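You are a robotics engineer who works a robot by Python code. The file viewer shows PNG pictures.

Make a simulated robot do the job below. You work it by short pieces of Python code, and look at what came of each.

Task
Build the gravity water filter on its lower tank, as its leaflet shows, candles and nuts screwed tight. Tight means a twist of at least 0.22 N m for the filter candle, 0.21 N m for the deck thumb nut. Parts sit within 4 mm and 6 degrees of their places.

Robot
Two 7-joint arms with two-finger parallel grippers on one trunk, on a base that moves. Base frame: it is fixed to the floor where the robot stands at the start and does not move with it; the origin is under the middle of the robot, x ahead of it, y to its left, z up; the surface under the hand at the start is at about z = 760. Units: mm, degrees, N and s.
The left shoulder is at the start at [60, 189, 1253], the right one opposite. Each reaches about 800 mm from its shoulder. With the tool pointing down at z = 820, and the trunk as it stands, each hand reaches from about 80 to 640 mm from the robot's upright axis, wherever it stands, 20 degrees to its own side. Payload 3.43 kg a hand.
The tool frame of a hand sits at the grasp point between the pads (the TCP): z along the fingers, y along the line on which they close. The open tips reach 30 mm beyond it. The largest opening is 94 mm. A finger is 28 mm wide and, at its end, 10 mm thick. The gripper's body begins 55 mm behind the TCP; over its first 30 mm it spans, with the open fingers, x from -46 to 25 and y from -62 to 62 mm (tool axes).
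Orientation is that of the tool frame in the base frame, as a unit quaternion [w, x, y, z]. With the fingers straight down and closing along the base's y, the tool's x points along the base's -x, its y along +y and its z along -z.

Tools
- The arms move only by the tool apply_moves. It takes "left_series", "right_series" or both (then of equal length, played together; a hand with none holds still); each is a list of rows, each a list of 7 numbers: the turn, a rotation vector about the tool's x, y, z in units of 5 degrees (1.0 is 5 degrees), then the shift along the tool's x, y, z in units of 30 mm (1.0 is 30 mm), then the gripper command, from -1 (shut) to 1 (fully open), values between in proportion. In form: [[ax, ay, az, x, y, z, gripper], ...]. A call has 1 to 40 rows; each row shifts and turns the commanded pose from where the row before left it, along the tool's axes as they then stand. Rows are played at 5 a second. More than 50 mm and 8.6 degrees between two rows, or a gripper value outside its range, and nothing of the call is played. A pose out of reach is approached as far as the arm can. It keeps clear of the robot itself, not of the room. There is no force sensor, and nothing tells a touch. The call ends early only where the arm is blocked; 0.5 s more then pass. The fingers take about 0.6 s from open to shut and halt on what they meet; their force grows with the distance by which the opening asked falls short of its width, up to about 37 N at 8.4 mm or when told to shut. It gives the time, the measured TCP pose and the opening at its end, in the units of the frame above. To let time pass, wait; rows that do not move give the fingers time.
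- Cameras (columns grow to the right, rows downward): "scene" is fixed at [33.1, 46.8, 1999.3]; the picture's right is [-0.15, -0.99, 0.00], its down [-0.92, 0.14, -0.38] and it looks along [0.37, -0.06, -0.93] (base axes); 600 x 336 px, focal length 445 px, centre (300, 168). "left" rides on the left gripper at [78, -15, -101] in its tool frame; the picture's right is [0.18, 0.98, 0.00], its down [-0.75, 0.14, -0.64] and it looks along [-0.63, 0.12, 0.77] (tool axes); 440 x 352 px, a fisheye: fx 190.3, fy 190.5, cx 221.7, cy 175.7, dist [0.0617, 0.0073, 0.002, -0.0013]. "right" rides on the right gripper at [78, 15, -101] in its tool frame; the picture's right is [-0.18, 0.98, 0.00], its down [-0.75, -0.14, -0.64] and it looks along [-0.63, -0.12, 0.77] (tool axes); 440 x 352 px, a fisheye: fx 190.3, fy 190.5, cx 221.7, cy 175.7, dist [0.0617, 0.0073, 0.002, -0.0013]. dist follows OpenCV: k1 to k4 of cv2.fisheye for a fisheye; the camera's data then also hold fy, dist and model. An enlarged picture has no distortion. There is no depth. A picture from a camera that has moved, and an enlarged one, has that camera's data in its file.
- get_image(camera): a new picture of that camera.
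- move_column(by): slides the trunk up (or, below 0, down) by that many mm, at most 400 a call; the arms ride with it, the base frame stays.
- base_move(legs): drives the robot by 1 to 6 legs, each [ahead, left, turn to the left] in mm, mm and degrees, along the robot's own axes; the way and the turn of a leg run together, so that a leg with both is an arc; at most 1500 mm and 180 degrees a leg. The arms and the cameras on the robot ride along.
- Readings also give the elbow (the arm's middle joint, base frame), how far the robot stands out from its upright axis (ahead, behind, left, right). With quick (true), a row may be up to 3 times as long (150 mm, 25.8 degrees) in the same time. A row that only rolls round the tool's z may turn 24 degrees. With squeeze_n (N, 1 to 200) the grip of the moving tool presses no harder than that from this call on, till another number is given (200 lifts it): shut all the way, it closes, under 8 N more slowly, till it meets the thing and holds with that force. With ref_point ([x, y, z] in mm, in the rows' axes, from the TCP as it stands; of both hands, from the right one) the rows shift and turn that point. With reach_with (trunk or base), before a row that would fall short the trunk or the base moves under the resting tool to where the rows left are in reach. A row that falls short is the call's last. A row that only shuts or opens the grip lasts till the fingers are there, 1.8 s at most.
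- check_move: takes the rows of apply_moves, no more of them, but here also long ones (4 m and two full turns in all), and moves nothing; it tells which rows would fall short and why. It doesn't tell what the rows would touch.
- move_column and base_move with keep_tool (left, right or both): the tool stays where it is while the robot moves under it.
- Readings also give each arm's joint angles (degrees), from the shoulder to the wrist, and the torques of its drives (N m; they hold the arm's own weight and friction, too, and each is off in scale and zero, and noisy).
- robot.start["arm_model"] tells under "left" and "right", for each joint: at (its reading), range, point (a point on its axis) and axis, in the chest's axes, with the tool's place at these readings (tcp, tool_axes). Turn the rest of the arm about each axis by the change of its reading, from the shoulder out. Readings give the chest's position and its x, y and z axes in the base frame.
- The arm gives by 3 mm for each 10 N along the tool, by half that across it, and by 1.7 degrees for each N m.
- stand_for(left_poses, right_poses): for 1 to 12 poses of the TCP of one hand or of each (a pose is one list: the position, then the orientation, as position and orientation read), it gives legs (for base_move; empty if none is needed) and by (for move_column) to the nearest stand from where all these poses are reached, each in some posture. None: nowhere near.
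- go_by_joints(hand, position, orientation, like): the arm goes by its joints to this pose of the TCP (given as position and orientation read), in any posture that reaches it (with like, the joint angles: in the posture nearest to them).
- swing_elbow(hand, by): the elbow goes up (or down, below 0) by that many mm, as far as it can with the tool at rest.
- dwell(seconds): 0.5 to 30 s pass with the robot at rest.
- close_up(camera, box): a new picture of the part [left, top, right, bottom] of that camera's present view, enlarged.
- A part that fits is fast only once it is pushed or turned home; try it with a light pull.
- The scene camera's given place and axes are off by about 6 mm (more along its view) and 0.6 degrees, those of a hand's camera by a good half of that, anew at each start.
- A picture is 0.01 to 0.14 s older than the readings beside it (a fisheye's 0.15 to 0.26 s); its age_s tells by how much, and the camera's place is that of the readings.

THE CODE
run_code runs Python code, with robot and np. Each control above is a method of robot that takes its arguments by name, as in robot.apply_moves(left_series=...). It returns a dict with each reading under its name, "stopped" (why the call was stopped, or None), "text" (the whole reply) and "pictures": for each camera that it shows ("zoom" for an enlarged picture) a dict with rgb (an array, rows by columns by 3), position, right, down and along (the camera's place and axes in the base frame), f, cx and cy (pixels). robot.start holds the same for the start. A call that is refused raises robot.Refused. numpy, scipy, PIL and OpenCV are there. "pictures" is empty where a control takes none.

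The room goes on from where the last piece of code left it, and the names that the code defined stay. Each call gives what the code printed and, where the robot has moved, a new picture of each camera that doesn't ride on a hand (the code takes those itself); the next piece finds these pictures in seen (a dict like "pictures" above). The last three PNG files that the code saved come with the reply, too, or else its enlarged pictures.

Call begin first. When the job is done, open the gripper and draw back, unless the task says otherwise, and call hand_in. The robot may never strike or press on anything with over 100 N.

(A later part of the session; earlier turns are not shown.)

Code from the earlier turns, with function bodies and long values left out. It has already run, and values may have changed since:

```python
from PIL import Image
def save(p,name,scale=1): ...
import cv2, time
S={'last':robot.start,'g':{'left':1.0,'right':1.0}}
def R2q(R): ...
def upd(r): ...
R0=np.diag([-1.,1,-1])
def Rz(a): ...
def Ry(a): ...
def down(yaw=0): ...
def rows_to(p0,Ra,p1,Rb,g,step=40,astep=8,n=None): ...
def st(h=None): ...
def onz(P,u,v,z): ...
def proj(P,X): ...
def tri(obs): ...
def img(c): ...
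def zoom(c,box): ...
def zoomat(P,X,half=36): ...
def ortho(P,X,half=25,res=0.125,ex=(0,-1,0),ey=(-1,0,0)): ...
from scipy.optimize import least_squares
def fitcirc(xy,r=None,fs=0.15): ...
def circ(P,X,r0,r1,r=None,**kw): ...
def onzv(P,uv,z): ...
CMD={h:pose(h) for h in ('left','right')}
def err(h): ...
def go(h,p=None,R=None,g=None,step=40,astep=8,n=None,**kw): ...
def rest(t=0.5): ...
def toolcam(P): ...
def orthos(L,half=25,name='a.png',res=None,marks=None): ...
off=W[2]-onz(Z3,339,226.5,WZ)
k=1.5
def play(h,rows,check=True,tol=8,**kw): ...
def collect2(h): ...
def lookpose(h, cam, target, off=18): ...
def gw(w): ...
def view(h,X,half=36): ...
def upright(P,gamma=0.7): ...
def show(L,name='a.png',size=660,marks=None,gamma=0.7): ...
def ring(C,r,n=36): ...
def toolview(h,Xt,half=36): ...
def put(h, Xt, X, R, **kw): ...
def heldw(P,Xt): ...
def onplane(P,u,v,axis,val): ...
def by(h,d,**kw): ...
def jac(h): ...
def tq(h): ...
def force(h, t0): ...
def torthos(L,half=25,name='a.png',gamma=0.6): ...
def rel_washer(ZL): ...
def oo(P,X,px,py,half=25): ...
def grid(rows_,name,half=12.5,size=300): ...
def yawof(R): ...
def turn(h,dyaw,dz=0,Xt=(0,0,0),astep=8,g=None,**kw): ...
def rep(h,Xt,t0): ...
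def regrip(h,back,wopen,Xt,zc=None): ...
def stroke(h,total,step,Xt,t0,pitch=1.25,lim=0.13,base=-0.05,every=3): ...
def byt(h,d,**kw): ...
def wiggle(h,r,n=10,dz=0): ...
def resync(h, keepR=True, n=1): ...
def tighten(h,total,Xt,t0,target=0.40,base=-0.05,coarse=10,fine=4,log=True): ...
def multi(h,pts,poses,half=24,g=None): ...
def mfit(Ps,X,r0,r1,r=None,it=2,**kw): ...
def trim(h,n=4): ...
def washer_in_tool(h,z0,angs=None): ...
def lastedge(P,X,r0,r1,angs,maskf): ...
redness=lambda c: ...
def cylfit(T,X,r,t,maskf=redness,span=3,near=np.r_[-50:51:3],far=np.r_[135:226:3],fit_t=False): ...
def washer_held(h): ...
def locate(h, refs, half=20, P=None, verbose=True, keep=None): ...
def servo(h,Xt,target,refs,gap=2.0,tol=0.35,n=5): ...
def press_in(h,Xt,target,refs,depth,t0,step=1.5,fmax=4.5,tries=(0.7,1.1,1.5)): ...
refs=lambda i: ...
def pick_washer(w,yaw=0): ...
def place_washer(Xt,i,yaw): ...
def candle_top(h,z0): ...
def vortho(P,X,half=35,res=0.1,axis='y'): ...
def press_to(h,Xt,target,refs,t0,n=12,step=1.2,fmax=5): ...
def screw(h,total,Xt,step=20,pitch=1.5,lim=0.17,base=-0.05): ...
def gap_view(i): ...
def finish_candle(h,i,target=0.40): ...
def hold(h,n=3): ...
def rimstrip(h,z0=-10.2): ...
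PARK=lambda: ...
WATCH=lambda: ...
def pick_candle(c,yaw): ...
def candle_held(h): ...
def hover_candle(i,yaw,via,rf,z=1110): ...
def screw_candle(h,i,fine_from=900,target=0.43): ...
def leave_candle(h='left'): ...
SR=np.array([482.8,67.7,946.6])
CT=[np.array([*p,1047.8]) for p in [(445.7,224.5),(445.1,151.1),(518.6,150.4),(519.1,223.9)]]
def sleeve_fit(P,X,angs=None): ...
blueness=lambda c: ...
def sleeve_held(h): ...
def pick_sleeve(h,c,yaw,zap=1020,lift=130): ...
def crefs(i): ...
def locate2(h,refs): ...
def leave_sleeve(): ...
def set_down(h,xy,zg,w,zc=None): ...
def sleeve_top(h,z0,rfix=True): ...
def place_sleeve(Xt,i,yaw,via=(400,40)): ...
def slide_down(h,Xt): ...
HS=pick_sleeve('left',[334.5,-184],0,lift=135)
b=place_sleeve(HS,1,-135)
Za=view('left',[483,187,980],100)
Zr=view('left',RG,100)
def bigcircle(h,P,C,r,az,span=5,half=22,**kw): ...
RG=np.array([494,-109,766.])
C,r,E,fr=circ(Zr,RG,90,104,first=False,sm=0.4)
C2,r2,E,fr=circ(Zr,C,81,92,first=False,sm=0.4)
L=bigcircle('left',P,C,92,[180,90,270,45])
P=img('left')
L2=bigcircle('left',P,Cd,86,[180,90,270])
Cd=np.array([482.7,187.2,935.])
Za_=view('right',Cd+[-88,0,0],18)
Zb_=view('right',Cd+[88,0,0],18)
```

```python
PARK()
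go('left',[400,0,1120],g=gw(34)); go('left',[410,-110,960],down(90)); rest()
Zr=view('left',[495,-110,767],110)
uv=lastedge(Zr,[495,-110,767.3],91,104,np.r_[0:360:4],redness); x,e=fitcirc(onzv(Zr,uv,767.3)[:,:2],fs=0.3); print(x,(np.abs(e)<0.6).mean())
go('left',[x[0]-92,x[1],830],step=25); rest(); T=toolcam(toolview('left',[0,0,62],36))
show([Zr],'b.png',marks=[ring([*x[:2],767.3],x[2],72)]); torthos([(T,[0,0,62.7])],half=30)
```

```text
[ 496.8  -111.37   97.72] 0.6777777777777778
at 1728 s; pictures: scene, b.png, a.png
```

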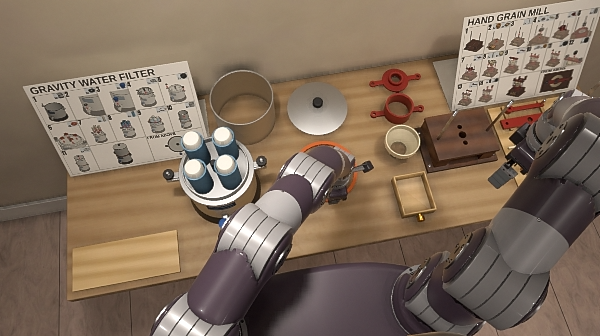

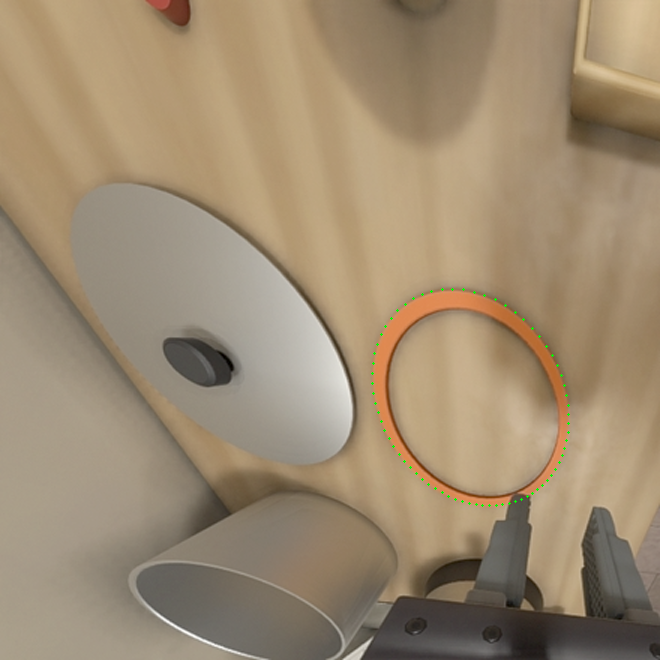

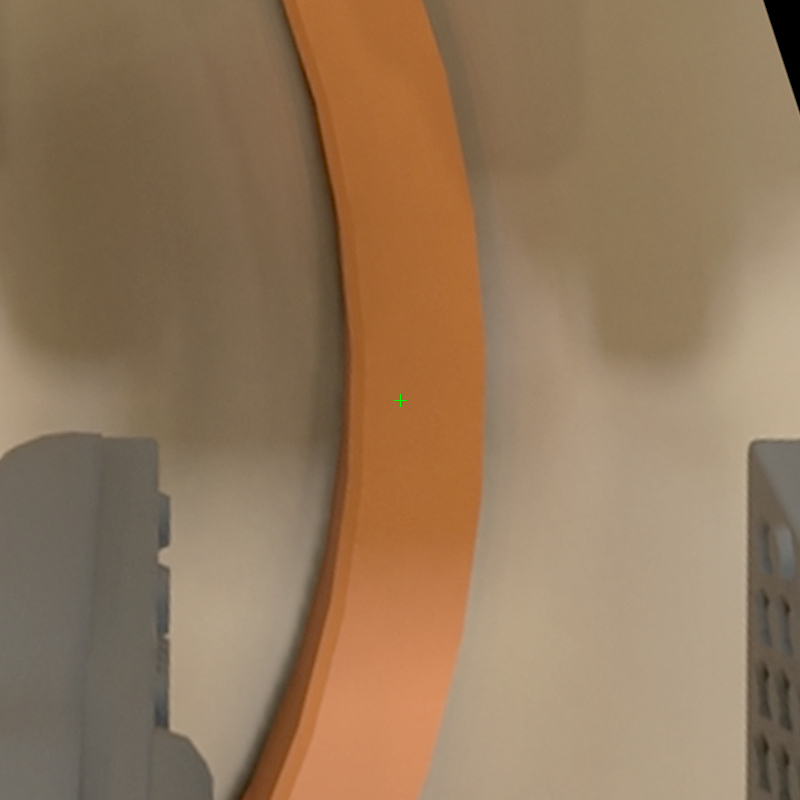

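```python
byt('left',[0,0.75,0]); go('left',[*CMD['left'][0][:2],794],step=12); rest(); t0=tq('left')
for i in range(8):
    by('left',[0,0,-1]); rest(); F=force('left',t0); P=img('left'); print(CMD['left'][0][2],P['tcp'],F)
    if F[2]>3 or CMD['left'][0][2]<788: break
by('left',[0,0,1.2]); rest()
def ringpose(h,guess=None):
    P=img(h); T=toolcam(P); C=np.array([0,-92,22.5]) if guess is None else guess; U=[];S['rz']=[]
    for a in (20,-20,-60,-100,-140,180):
        X=C+92*np.array([np.cos(np.radians(a)),np.sin(np.radians(a)),0]); u,v=proj(T,X)[0]
        if not(25<u<415 and 25<v<215): continue
        Z=toolcam(zoom(h,[u-24,v-24,u+24,v+24])); S['rz'].append((Z,X))
    return S['rz']
R_before=ringpose('left'); Pb=img('left')
go('left',g=-1,squeeze_n=200); rest(); st('left'); by('left',[0,0,40],step=8); rest(); rest(); st('left')
R_after=ringpose('left'); Pa=img('left')
def tgrid(rows_,name,half=20,size=400):
    out=[]
    for L in rows_:
        out.append(np.hstack([(255*(ortho(P,X,half,2*half/size,ex=(0,1,0),ey=(-1,0,0))[0]/255.)**0.7).astype('uint8') for P,X in L]))
    Image.fromarray(np.vstack(out)).save(name)
tgrid([R_before,R_after],'a.png',size=320); show([Pb,Pa],'b.png',size=600); print([X for Z,X in R_after])
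```

```text
793.0000000000045 [ 406.34 -111.47  796.25] [-0.25  0.08  0.49]
792.0000000000047 [ 405.79 -112.12  795.25] [-0.49  0.54  1.6 ]
791.0000000000048 [ 406.64 -111.57  793.05] [-0.5   0.29  1.25]
790.0000000000049 [ 406.14 -111.77  793.1 ] [-0.24  0.19  0.58]
789.000000000005 [ 405.99 -111.47  791.5 ] [-0.36  0.34  0.94]
788.0000000000051 [ 405.99 -112.17  789.95] [0.05 0.06 0.12]
787.0000000000052 [ 406.17 -112.19  789.81] [-0.91  0.05  4.41]
left t 1739.1 p [ 406.5 -111.8  789.2] yaw 90.2 z [-0.004, 0.001, -1.0] w 10.3 j [-40.9, 93.8, 18.0, 38.6, 0.0, 29.6, 131.1] tq [-0.08, -19.35, -5.94, -3.62, -0.04, -0.14, -0.03] stop None
left t 1741.5 p [ 406.3 -111.7  831.3] yaw 90.2 z [-0.004, 0.001, -1.0] w 10.3 j [-40.9, 82.6, 22.8, 47.1, 0.0, 27.6, 131.1] tq [-0.02, -19.69, -6.1, -3.53, -0.01, -0.08, -0.06] stop None
[array([  86.45, -123.47,   22.5 ]), array([ -15.98, -182.6 ,   22.5 ]), array([ -70.48, -151.14,   22.5 ]), array([-92. , -92. ,  22.5])]
at 1742 s; pictures: scene, a.png, b.png
```

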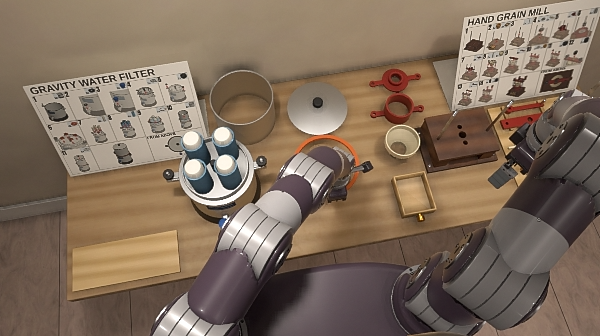

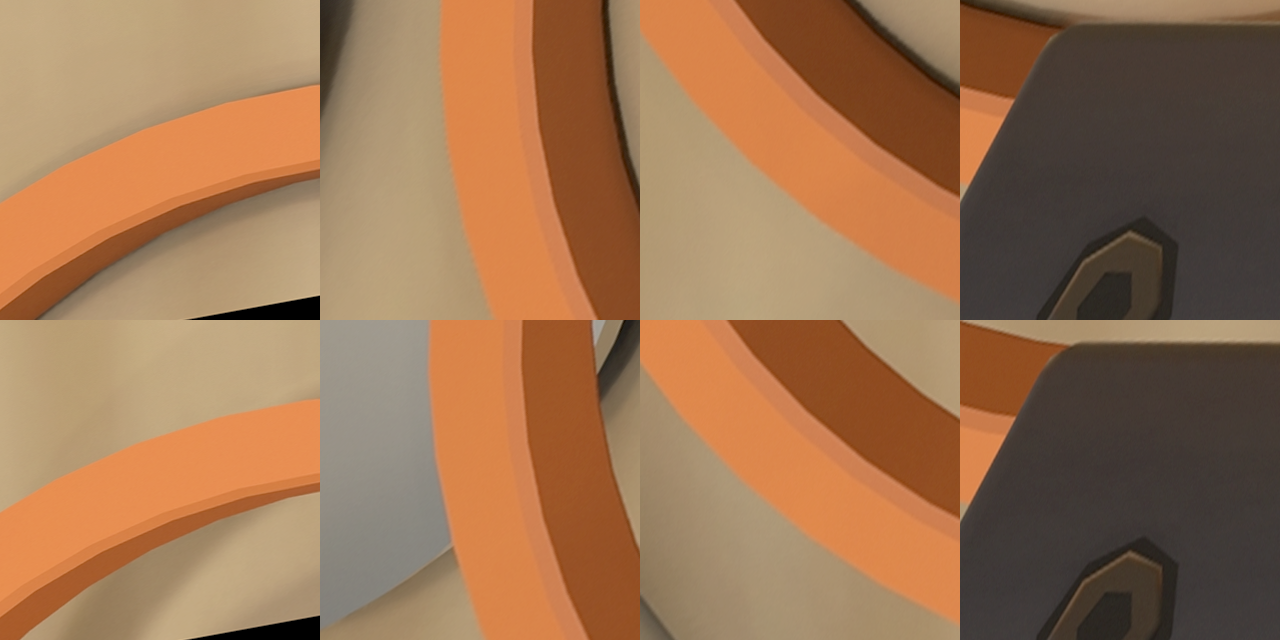

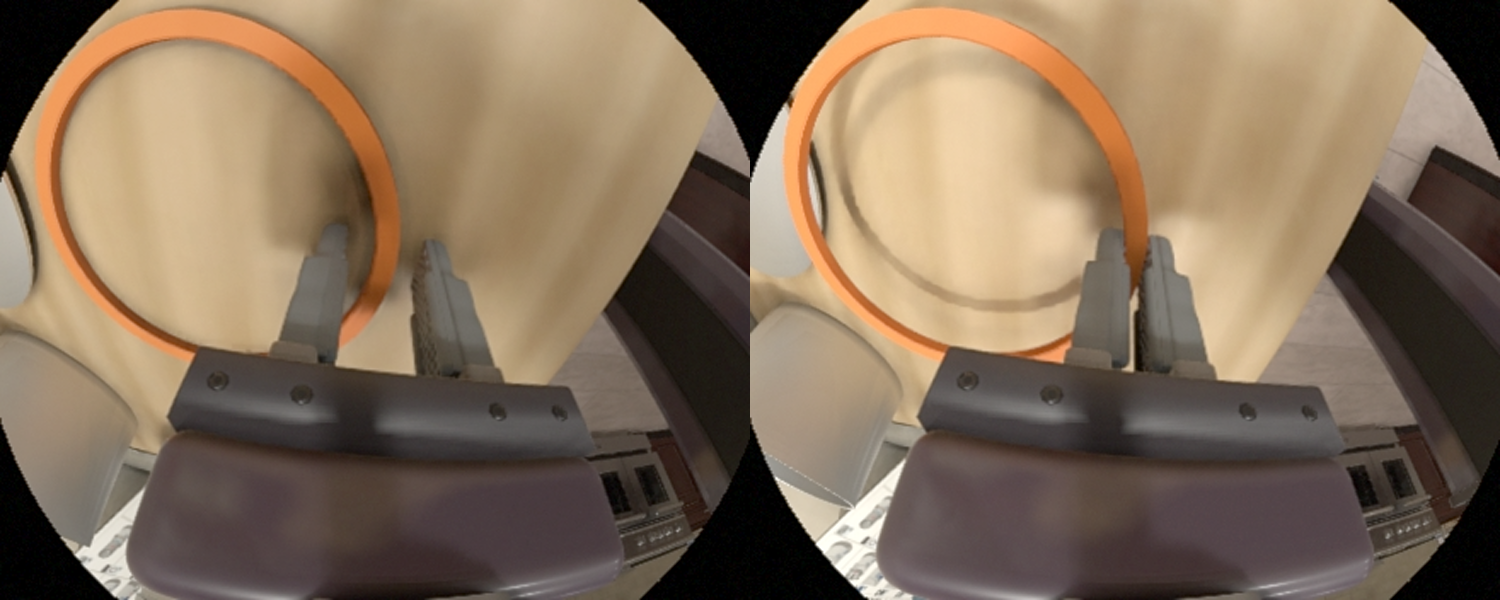

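```python
def circ3(Zs,C0,R,fixR=True,flat=False):
    U=[]
    for Z,a in Zs:
        U.append((Z,lastedge(Z,C0,R-5,R+5,np.r_[a-12:a+12.1:1.0],redness)))
    def res(x):
        n=np.array([x[3],x[4],1.]); n/=np.linalg.norm(n); out=[]
        for Z,uv in U:
            if len(uv)==0: continue
            d=((uv[:,0]-Z['cx'])/Z['f'])[:,None]*Z['right']+((uv[:,1]-Z['cy'])/Z['f'])[:,None]*Z['down']+Z['along']
            p=Z['position']+d*(((x[:3]-Z['position'])@n)/(d@n))[:,None]; out.append(np.linalg.norm(p-x[:3],axis=1)-R)
        if flat: out.append(x[3:5]*1000)
        return np.concatenate(out)
    s=least_squares(res,np.r_[C0,0,0],loss='cauchy',f_scale=0.2)
    return s.x[:3],np.degrees(s.x[3:5]),float((np.abs(s.fun)<0.35).mean()),len(s.fun)
def ringzooms(h,C=np.array([0,-92,22.])):
    T=toolcam(img(h)); out=[]
    for a in (-10,-45,-75,-100,-125,-145,5,75):
        X=C+95*np.array([np.cos(np.radians(a)),np.sin(np.radians(a)),0]); u,v=proj(T,X)[0]
        u=np.clip(u,30,410); v=np.clip(v,30,320)
        out.append((toolcam(zoom(h,[u-30,v-30,u+30,v+30])),a))
    return out
print('before',circ3([(Z,a) for (Z,X),a in zip(R_before,(-20,-100,-140))],np.array([0,-92,22.]),97.3,flat=True))
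print('after',circ3([(Z,a) for (Z,X),a in zip(R_after,(-20,-100,-140))],np.array([0,-92,22.]),97.3))
ZZ=ringzooms('left')
for R_ in (97.0,97.3,97.6): print(R_,circ3(ZZ,np.array([0,-92,22.]),R_))
```

```text
before (array([ -0.56, -90.9 ,  22.95]), array([-0., -0.]), 1.0, 77)
after (array([ -0.13, -90.7 ,  22.  ]), array([ 0.39, -0.13]), 0.9866666666666667, 75)
97.0 (array([  0.28, -91.48,  22.27]), array([ 0.06, -0.06]), 0.949748743718593, 199)
97.3 (array([  0.04, -91.72,  22.67]), array([ 0.05, -0.07]), 0.949238578680203, 197)
97.6 (array([ -0.21, -91.94,  23.03]), array([ 0.06, -0.06]), 0.9489795918367347, 196)
at 1742 s; pictures: 4239_zoom.png, 4240_zoom.png, 4241_zoom.png
```

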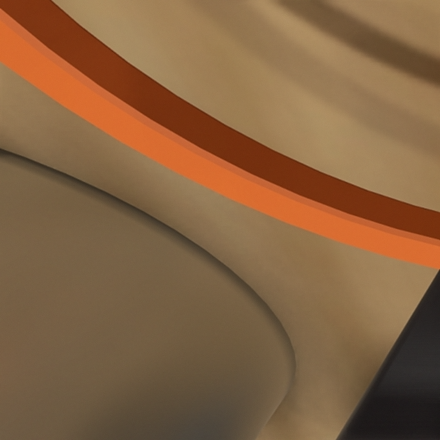

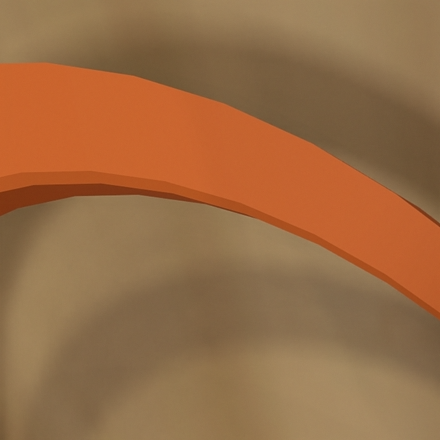

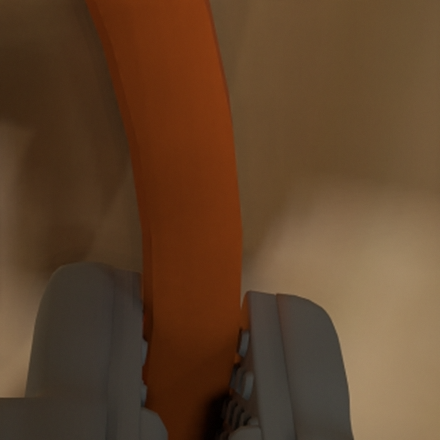

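```python
CMD['left']=(CMD['left'][0]+[0.8,0,2.0],CMD['left'][1])
HRg=np.array([0.1,-91.6,30.3]); DC=np.array([482.7,187.1,945.])
go('left',[*CMD['left'][0][:2],1100],step=15); put('left',HRg,[*DC[:2],1070],down(90),step=15); rest(); rest(); st('left')
print(circ3(ringzooms('left'),np.array([0,-92,22.]),97.2))
Q=locate2('left',[(c,17.9) for c in CT]); print(Q['n'],heldw(Q,HRg)-DC)
put('left',HRg,[*DC[:2],1010],down(90),step=10); WATCH(); t0=tq('left')
Q=locate('left',[(SR,2.98)]); print(Q['n'],heldw(Q,HRg)-DC)
show([Q,view('right',[440,187,1030],80)],size=700)
```

```text
left t 1750.9 p [ 391.3  186.  1101.5] yaw 90.2 z [-0.004, 0.001, -1.0] w 10.3 j [-0.3, 15.0, 37.1, 103.7, 0.0, 24.2, 90.6] tq [-0.12, -12.36, -6.0, -3.2, 0.01, -0.07, -0.05] stop None
(array([  0.38, -91.74,  22.46]), array([0.14, 0.25]), 0.9242424242424242, 198)
4 [  0.05  -0.11 126.3 ]
0 [-2.24  1.64 65.21]
at 1757 s; pictures: scene, a.png
```

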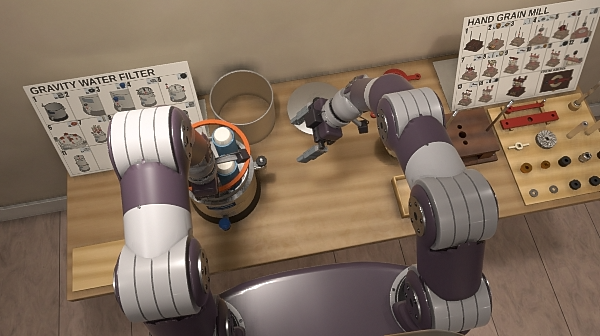

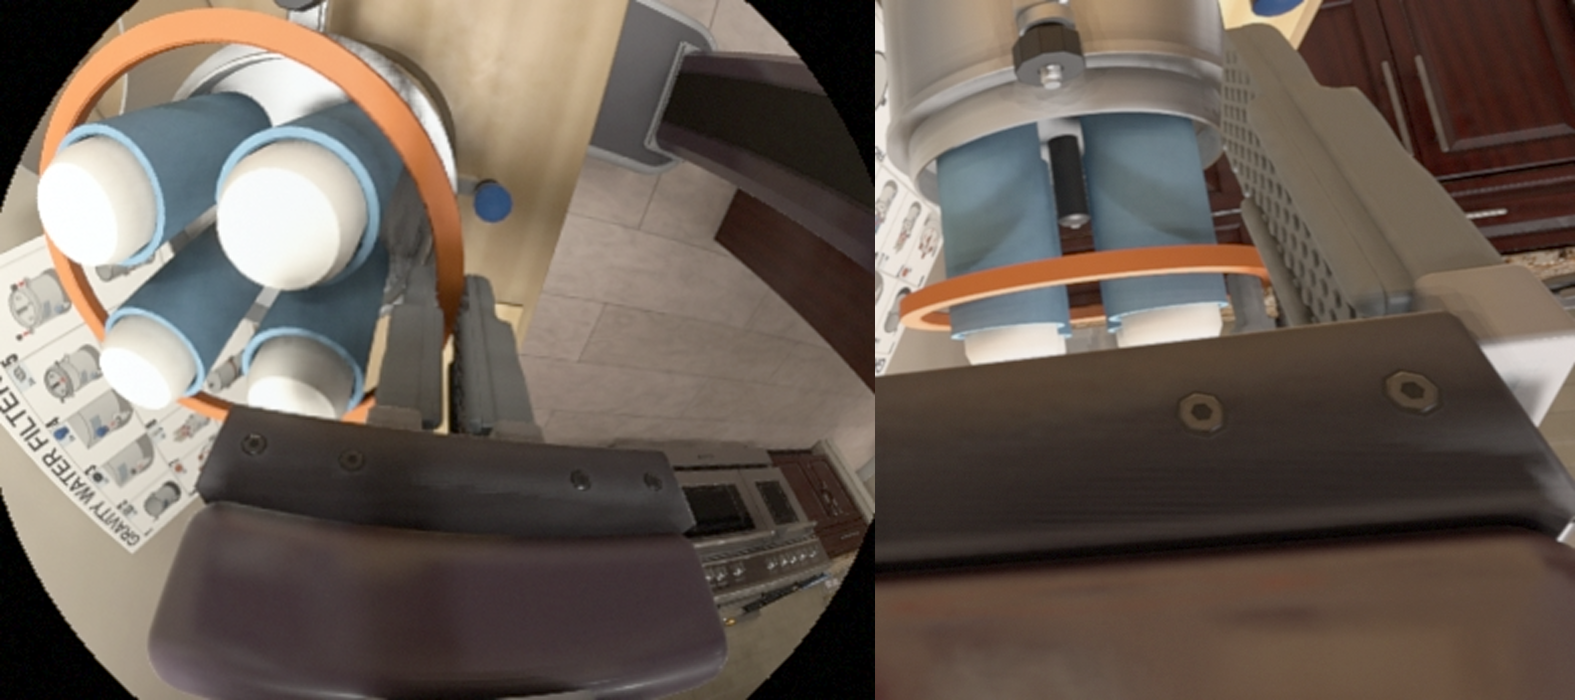

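```python
by('right',[-30,-10,40]); 
put('left',HRg,[*DC[:2],972],down(90),step=8); rest(); print(force('left',t0),err('left'))
Zt=view('right',[430,187,1030],40); Zu=view('right',[483,187,960],60)
Image.fromarray(np.hstack([vortho(Zt,[430,187,1030],80,0.2),vortho(Zu,[483,187,960],120,0.3)])).save('a.png')
Q=locate2('left',[(c,17.9) for c in CT]); print(Q['n'],Q['dl'],heldw(Q,HRg)-DC); save(Q,'b.png',2)
```

```text
[ 0.4 -0.3 -0.6] [-0.9   0.5   0.6   0.    0.16  0.16]
0 [0. 0. 0.] [-1.29  0.19 27.56]
at 1760 s; pictures: scene, a.png, b.png
```

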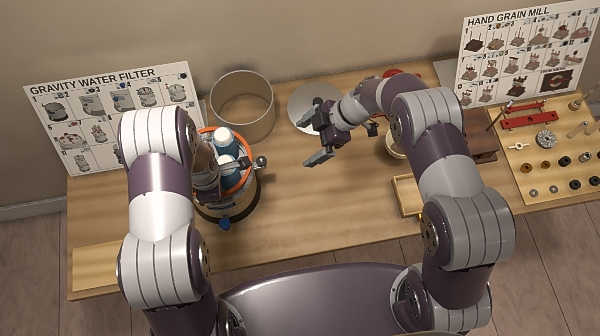

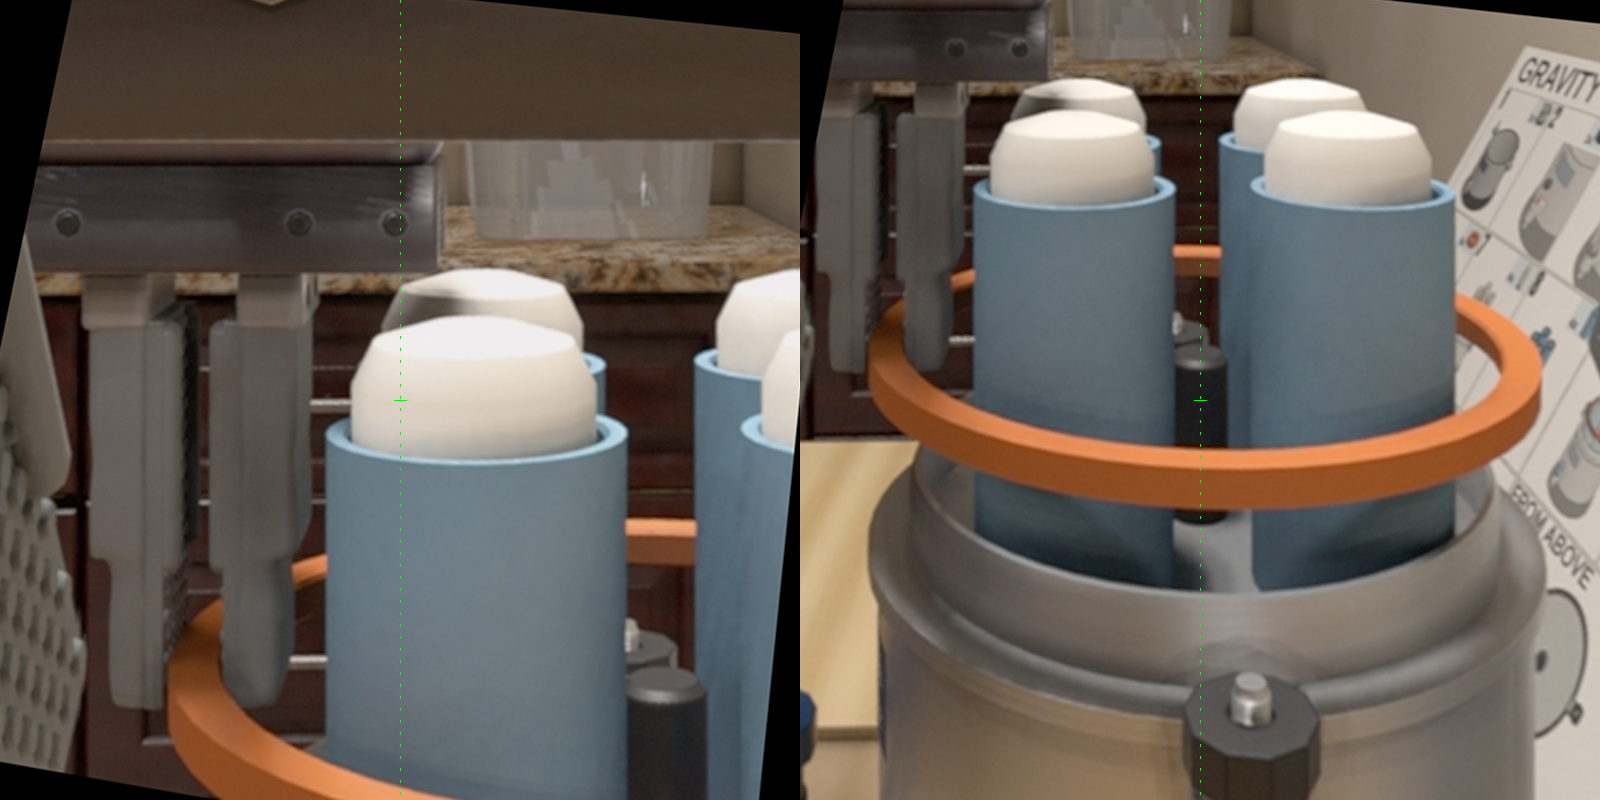

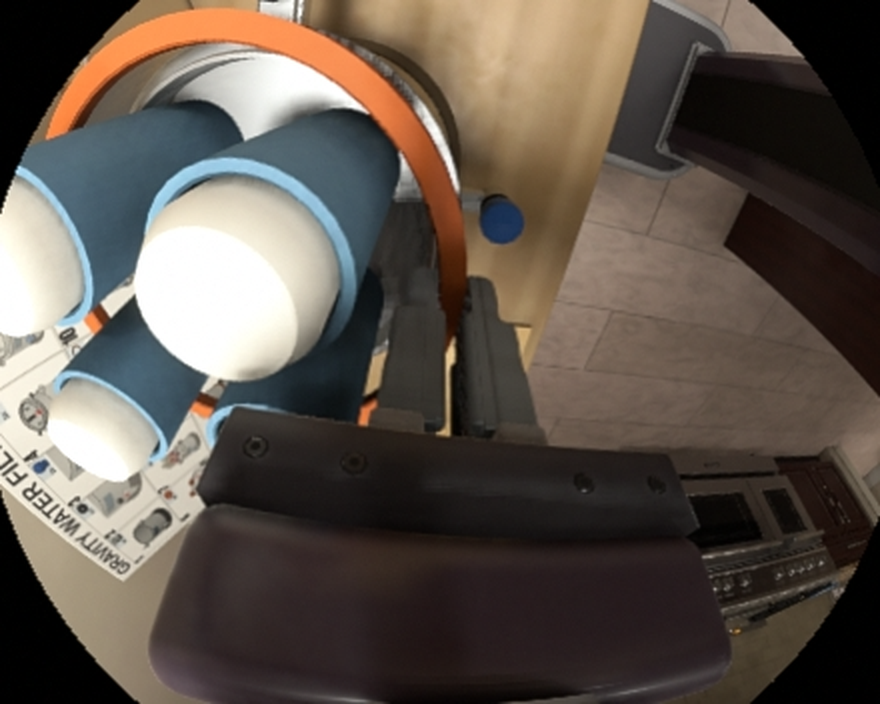

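```python
by('left',[0.8,0,-5.5],step=3); rest(); rest(); print(force('left',t0),err('left'))
Zu=view('right',[483,187,960],60); im0=vortho(Zu,[483,187,950],120,0.3)
go('left',g=gw(26)); rest(); rest(); st('left')
Zu=view('right',[483,187,950],60); Image.fromarray(np.hstack([im0,vortho(Zu,[483,187,950],120,0.3)])).save('a.png'); save(img('left'),'b.png',2)
```

```text
[ 0.5  -0.01 -1.06] [ 0.7  -1.2   0.2   0.    0.16  0.16]
left t 1763.5 p [392.2 186.9 996.3] yaw 90.2 z [-0.003, -0.0, -1.0] w 26.0 j [-0.4, 30.9, 43.4, 94.4, 0.0, 11.2, 90.6] tq [-0.02, -13.9, -5.44, -2.21, 0.01, -0.02, -0.06] stop None
at 1763 s; pictures: scene, a.png, b.png
```

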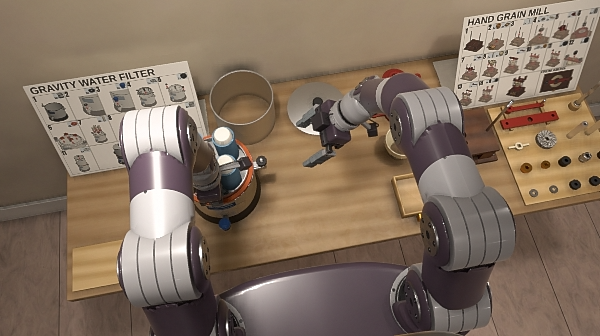

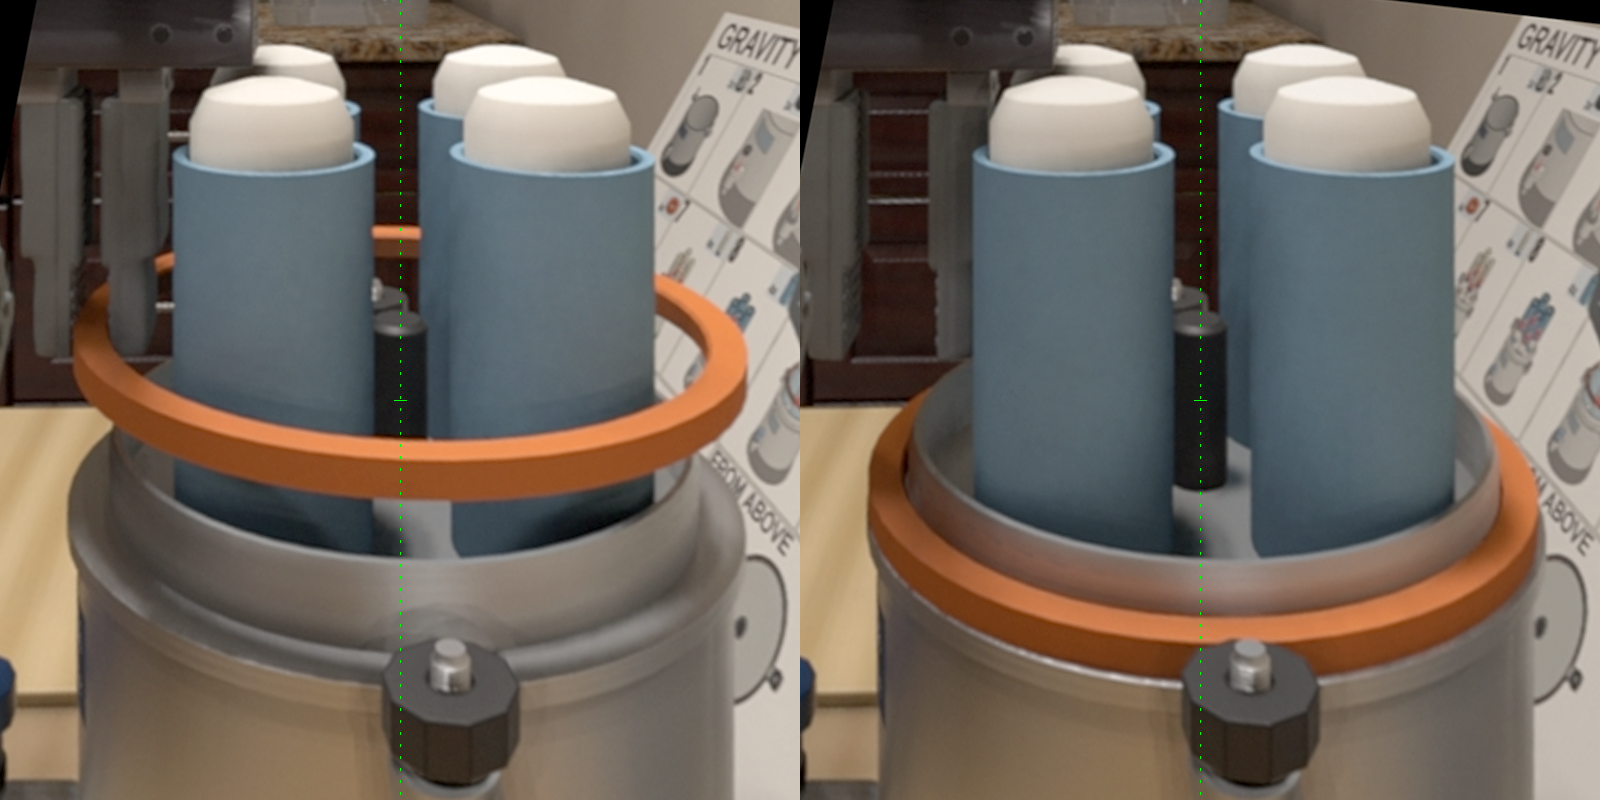

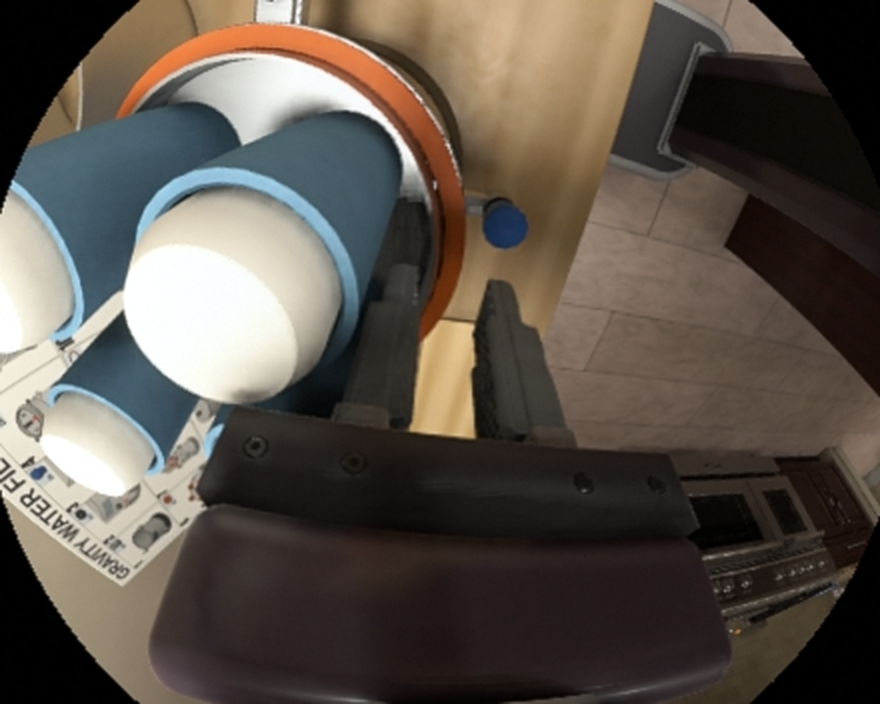

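```python
by('left',[0,0,110],step=20); go('left',[400,330,1150],down(0),g=gw(40)); 
go('right',[430,-200,1130],down(40)); go('right',[480,-80,1080],Rz(30)@Ry(-20)@R0); rest(); PA=img('right'); ZA=zoomat(PA,[707,109,860],70); LA=zoomat(PA,[710,-120,780],70)
go('right',[500,-200,1060],Rz(30)@Ry(-20)@R0); rest(); PB=img('right'); ZB=zoomat(PB,[707,109,860],70); LB=zoomat(PB,[710,-120,780],70)
show([ZA,ZB],'a.png'); show([LA,LB],'b.png')
Zs=zoom('scene',[195,55,365,150]); save(Zs,'c.png',2)
for h,p,y in (('left',[617,109,880],90),('right',[625,70,880],115),('right',[710,-120,815],0)):
    print(h,robot.stand_for(**{h+'_poses':[[*p,*R2q(down(y))]]})['text'])
```

```text
left legs: [[150.0, 0.0, 0.0]]
by: 0.0
right legs: [[150.0, 75.0, 0.0]]
by: -100.0
right legs: [[225.0, 0.0, 0.0]]
by: -100.0
at 1774 s; pictures: scene, a.png, b.png, c.png
```

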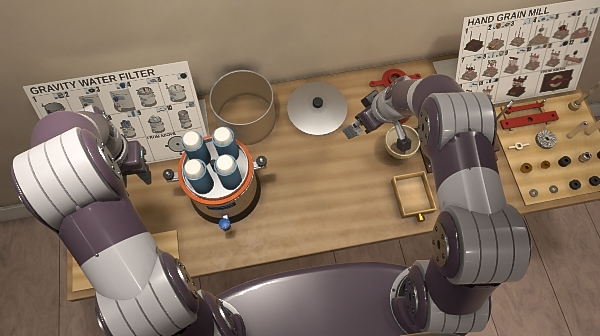

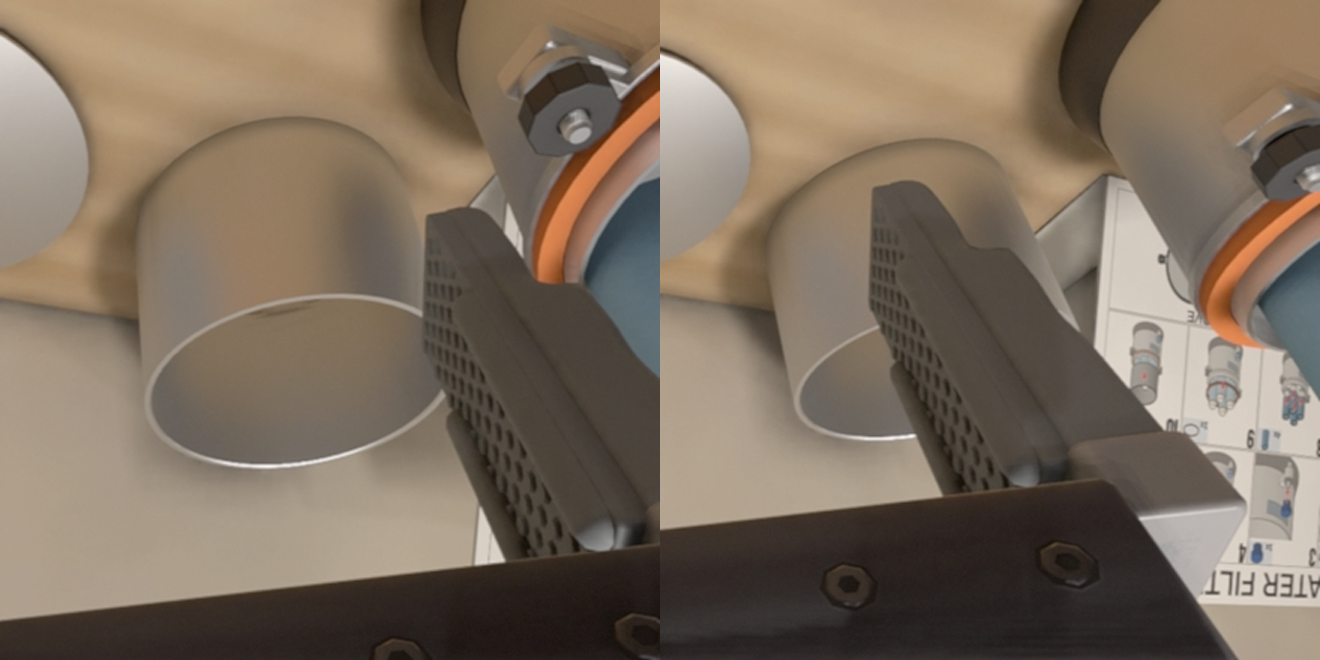

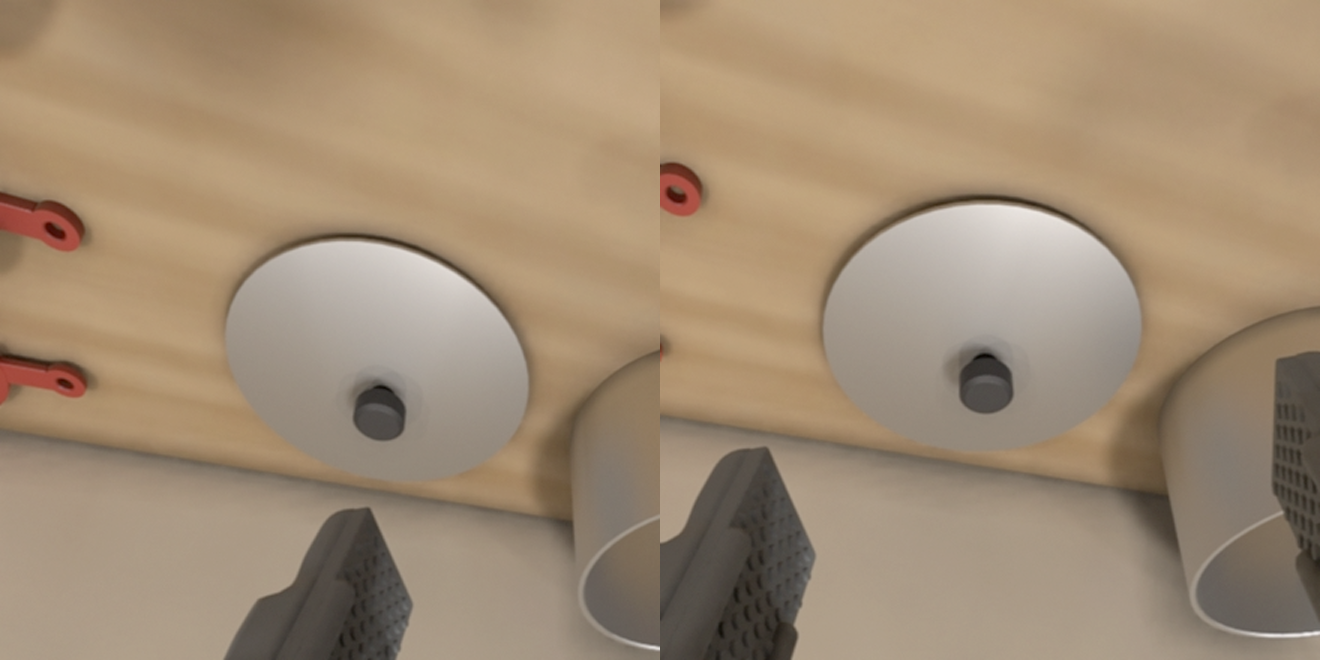

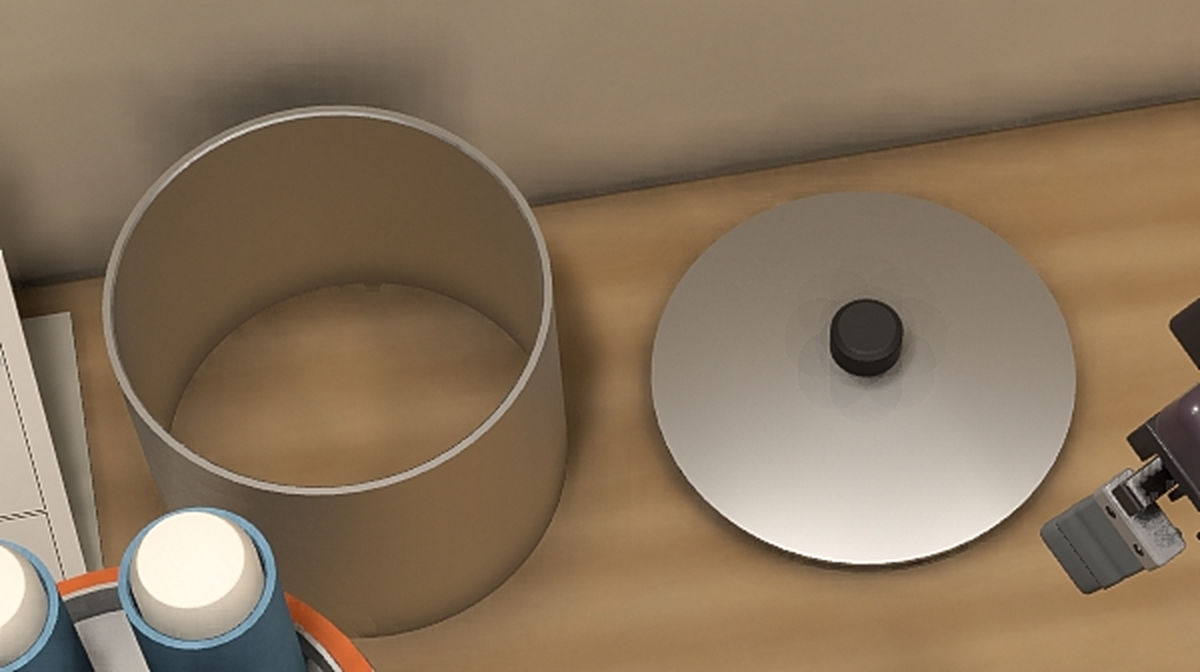

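```python
Zo=dict(Zs); Zo['position']=Zs['position']+off+[0.9,-2,0]
pts=[(103,310),(335,105),(552,295),(330,495),(170,170),(490,165),(480,432),(160,430)]
for z in (890,900,910,920):
    a=fitcirc(np.array([onz(Zo,u/2,v/2,z)[:2] for u,v in pts]),fs=1)[0]
    b=fitcirc(np.array([onz(ZA,u/k,v/k,z)[:2] for u,v in [(144,408),(250,468),(350,456),(420,420),(330,294),(250,306),(180,348),(400,301),(185,456)]]),fs=1)[0]
    print(z,a,b)
print('knob',tri([(LA,380/k,421/k),(LB,(987-660)/k,395/k),(Zo,866/2,328/2)]))
go('right',[300,-400,1130],down(0)); go('right',[90,-560,1050],down(0),g=-0.9)
go('left',[300,450,1200]); r=upd(robot.move_column(by=-200)); print(r['text'])
for h in ('left','right'): CMD[h]=(CMD[h][0]+[0,0,-200],CMD[h][1]); print(err(h))
```

```text
890 [713.6  101.78  90.92] [715.43 107.41  93.05]
900 [707.37 101.18  90.1 ] [702.37  98.47  89.43]
910 [701.14 100.59  89.28] [689.31  89.52  85.8 ]
920 [694.91 100.    88.46] [676.25  80.58  82.17]
knob (array([ 715.66, -122.89,  800.53]), [1.19, 0.91, 1.9])
t: 1784.6
left_position: [300.4, 449.5, 999.8]
left_orientation: [-0.001, -0.001, 1.0, 0.0]
left_gripper_width: 39.9
left_joint angles: [47.4, 8.9, 27.8, 101.1, 0.0, 42.3, -47.3]
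left_joint torques: [-0.37, -11.48, -6.03, -4.16, 0.0, -0.01, 0.01]
left_elbow: [157.0, 296.5, 1382.1]
right_position: [90.4, -559.3, 848.4]
right_orientation: [0.003, -0.002, 1.0, 0.002]
right_gripper_width: 6.1
right_joint angles: [85.4, 20.3, 53.5, 78.9, 0.5, 27.5, -86.1]
right_joint torques: [0.26, -11.61, -8.86, -3.68, -0.01, -0.07, -0.11]
right_elbow: [78.0, -403.9, 1277.9]
trunk travel left (down, up): [-688.0, 302.0]
robot x, y, heading: [-2.9, 3.5, 0.1]
stands out: [355.0, 230.0, 504.0, 608.0]
chest position: [-0.2, -1.0, 1117.9]
chest axes: [[1.0, 0.0, -0.0003], [0.0, 1.0, 0.0005], [0.0003, -0.0005, 1.0]]
[ 0.4  -0.5  -0.2  -0.    0.11  0.11]
[ 0.4   0.7  -1.6   0.23 -0.34  0.23]
at 1785 s; pictures: scene
```

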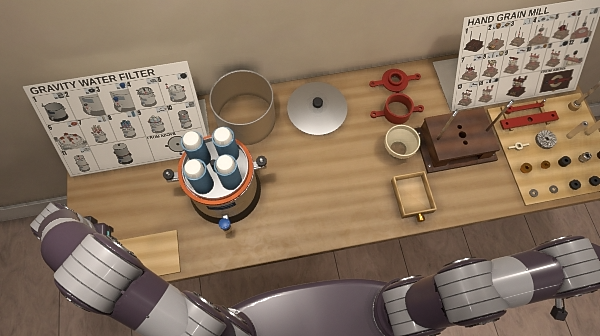

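```python
r=rest(0.5)
print(r['text'] if r else None)
import inspect
```

```text
t: 1785.2
left_position: [300.6, 449.2, 1000.1]
left_orientation: [-0.001, -0.001, 1.0, 0.0]
left_gripper_width: 39.9
left_joint angles: [47.3, 8.8, 27.8, 101.1, 0.0, 42.3, -47.2]
left_joint torques: [-0.07, -11.44, -6.11, -4.33, -0.01, -0.01, -0.06]
left_elbow: [159.3, 299.3, 1380.2]
right_position: [90.5, -559.6, 848.1]
right_orientation: [0.003, -0.001, 1.0, 0.002]
right_gripper_width: 6.1
right_joint angles: [85.4, 20.4, 53.4, 78.8, 0.5, 27.5, -86.0]
right_joint torques: [0.04, -11.43, -8.82, -3.97, -0.05, 0.01, -0.1]
right_elbow: [76.6, -406.8, 1278.3]
trunk travel left (down, up): [-688.0, 302.0]
robot x, y, heading: [-2.9, 3.5, 0.1]
stands out: [355.0, 230.0, 503.0, 608.0]
chest position: [-0.2, -1.0, 1117.8]
chest axes: [[1.0, 0.0, -0.0003], [0.0, 1.0, 0.0005], [0.0003, -0.0005, 1.0]]
at 1785 s; pictures: scene
```

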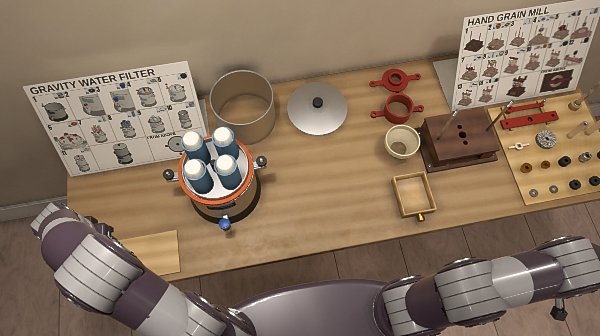

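```python
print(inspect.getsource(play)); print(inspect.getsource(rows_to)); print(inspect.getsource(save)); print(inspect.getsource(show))
P=img('right'); print(P['position'] if 'position' in P else P.keys())
save(P['rgb'],'a.png') if 'rgb' in P else None
print(CMD['right'][0],CMD['left'][0])
```

```text
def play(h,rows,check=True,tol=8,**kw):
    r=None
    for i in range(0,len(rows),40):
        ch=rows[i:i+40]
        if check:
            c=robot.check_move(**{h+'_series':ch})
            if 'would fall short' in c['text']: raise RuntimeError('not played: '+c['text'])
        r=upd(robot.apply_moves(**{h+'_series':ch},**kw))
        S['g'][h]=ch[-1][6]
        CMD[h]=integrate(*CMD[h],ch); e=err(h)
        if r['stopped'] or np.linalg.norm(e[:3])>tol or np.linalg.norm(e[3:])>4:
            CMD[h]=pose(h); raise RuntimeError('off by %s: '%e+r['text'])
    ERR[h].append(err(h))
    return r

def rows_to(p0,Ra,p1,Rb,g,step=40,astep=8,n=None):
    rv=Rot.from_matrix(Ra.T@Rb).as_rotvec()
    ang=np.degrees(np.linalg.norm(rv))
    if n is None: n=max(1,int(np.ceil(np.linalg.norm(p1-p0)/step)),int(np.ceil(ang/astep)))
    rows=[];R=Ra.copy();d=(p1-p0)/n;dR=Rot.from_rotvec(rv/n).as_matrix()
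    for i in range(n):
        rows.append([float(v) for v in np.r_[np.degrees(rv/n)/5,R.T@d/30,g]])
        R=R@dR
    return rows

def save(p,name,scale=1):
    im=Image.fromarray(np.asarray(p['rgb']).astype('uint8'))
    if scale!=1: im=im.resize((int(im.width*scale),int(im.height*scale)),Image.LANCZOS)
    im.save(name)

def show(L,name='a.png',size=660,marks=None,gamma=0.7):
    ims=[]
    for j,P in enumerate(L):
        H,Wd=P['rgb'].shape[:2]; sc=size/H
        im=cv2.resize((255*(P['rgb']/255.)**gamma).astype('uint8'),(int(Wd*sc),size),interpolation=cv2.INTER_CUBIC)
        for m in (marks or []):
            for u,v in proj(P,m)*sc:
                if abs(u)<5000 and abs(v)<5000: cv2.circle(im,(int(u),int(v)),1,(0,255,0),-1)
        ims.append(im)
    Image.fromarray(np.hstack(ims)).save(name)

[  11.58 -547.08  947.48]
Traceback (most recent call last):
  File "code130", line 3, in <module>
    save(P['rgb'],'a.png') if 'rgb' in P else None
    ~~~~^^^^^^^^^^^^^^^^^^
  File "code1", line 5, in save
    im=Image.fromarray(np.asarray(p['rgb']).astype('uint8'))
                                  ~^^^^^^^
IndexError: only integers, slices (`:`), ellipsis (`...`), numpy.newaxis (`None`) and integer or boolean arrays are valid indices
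at 1785 s; pictures: none, as the robot has not moved
```

```python
R=Rz(40)@Ry(-40)@R0
print(R[:,2])
go('right',[120,-520,640],R)
rest(); P=img('right'); save(P,'a.png',2); print(P['position'],P['along'])
```

```text
[ 0.49  0.41 -0.77]
[  16.87 -588.79  665.66] [ 0.83  0.53 -0.19]
at 1788 s; pictures: scene, a.png
```

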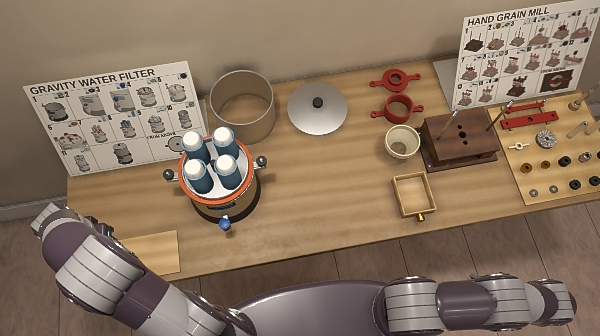

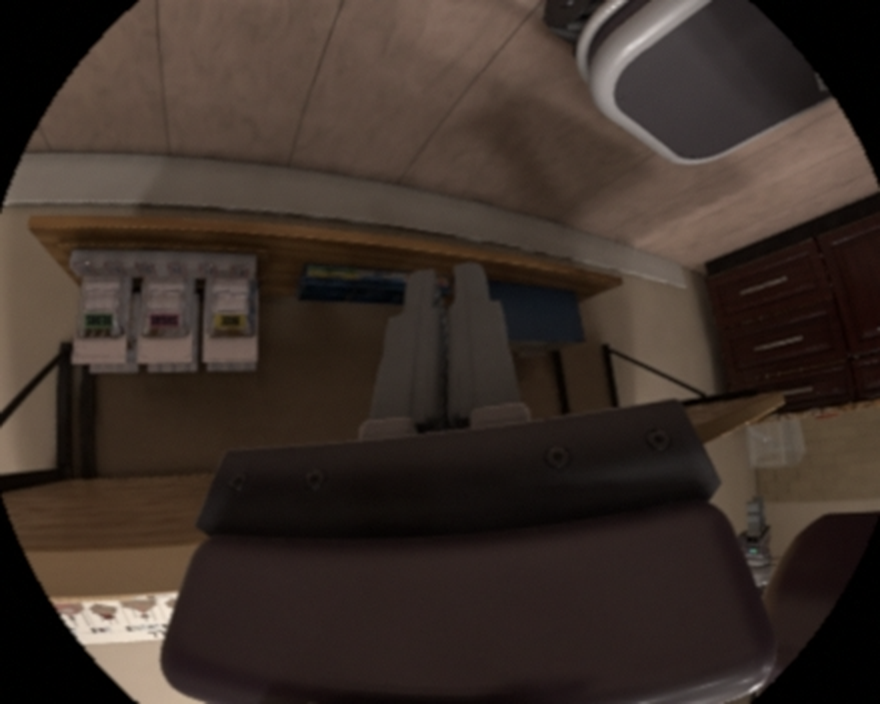

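```python
PA=P
R=Rz(65)@Ry(-30)@R0
go('right',[110,-470,600],R)
rest(); PB=img('right'); print(PB['position'],PB['along'])
def flip(P,name,s=2):
    Image.fromarray(cv2.resize((255*(P['rgb']/255.)**0.6).astype('uint8'),None,fx=s,fy=s,interpolation=cv2.INTER_CUBIC)).save(name)
flip(PA,'a.png');flip(PB,'b.png')
```

```text
[  48.66 -570.53  645.21] [ 0.51  0.79 -0.36]
at 1789 s; pictures: scene, a.png, b.png
```

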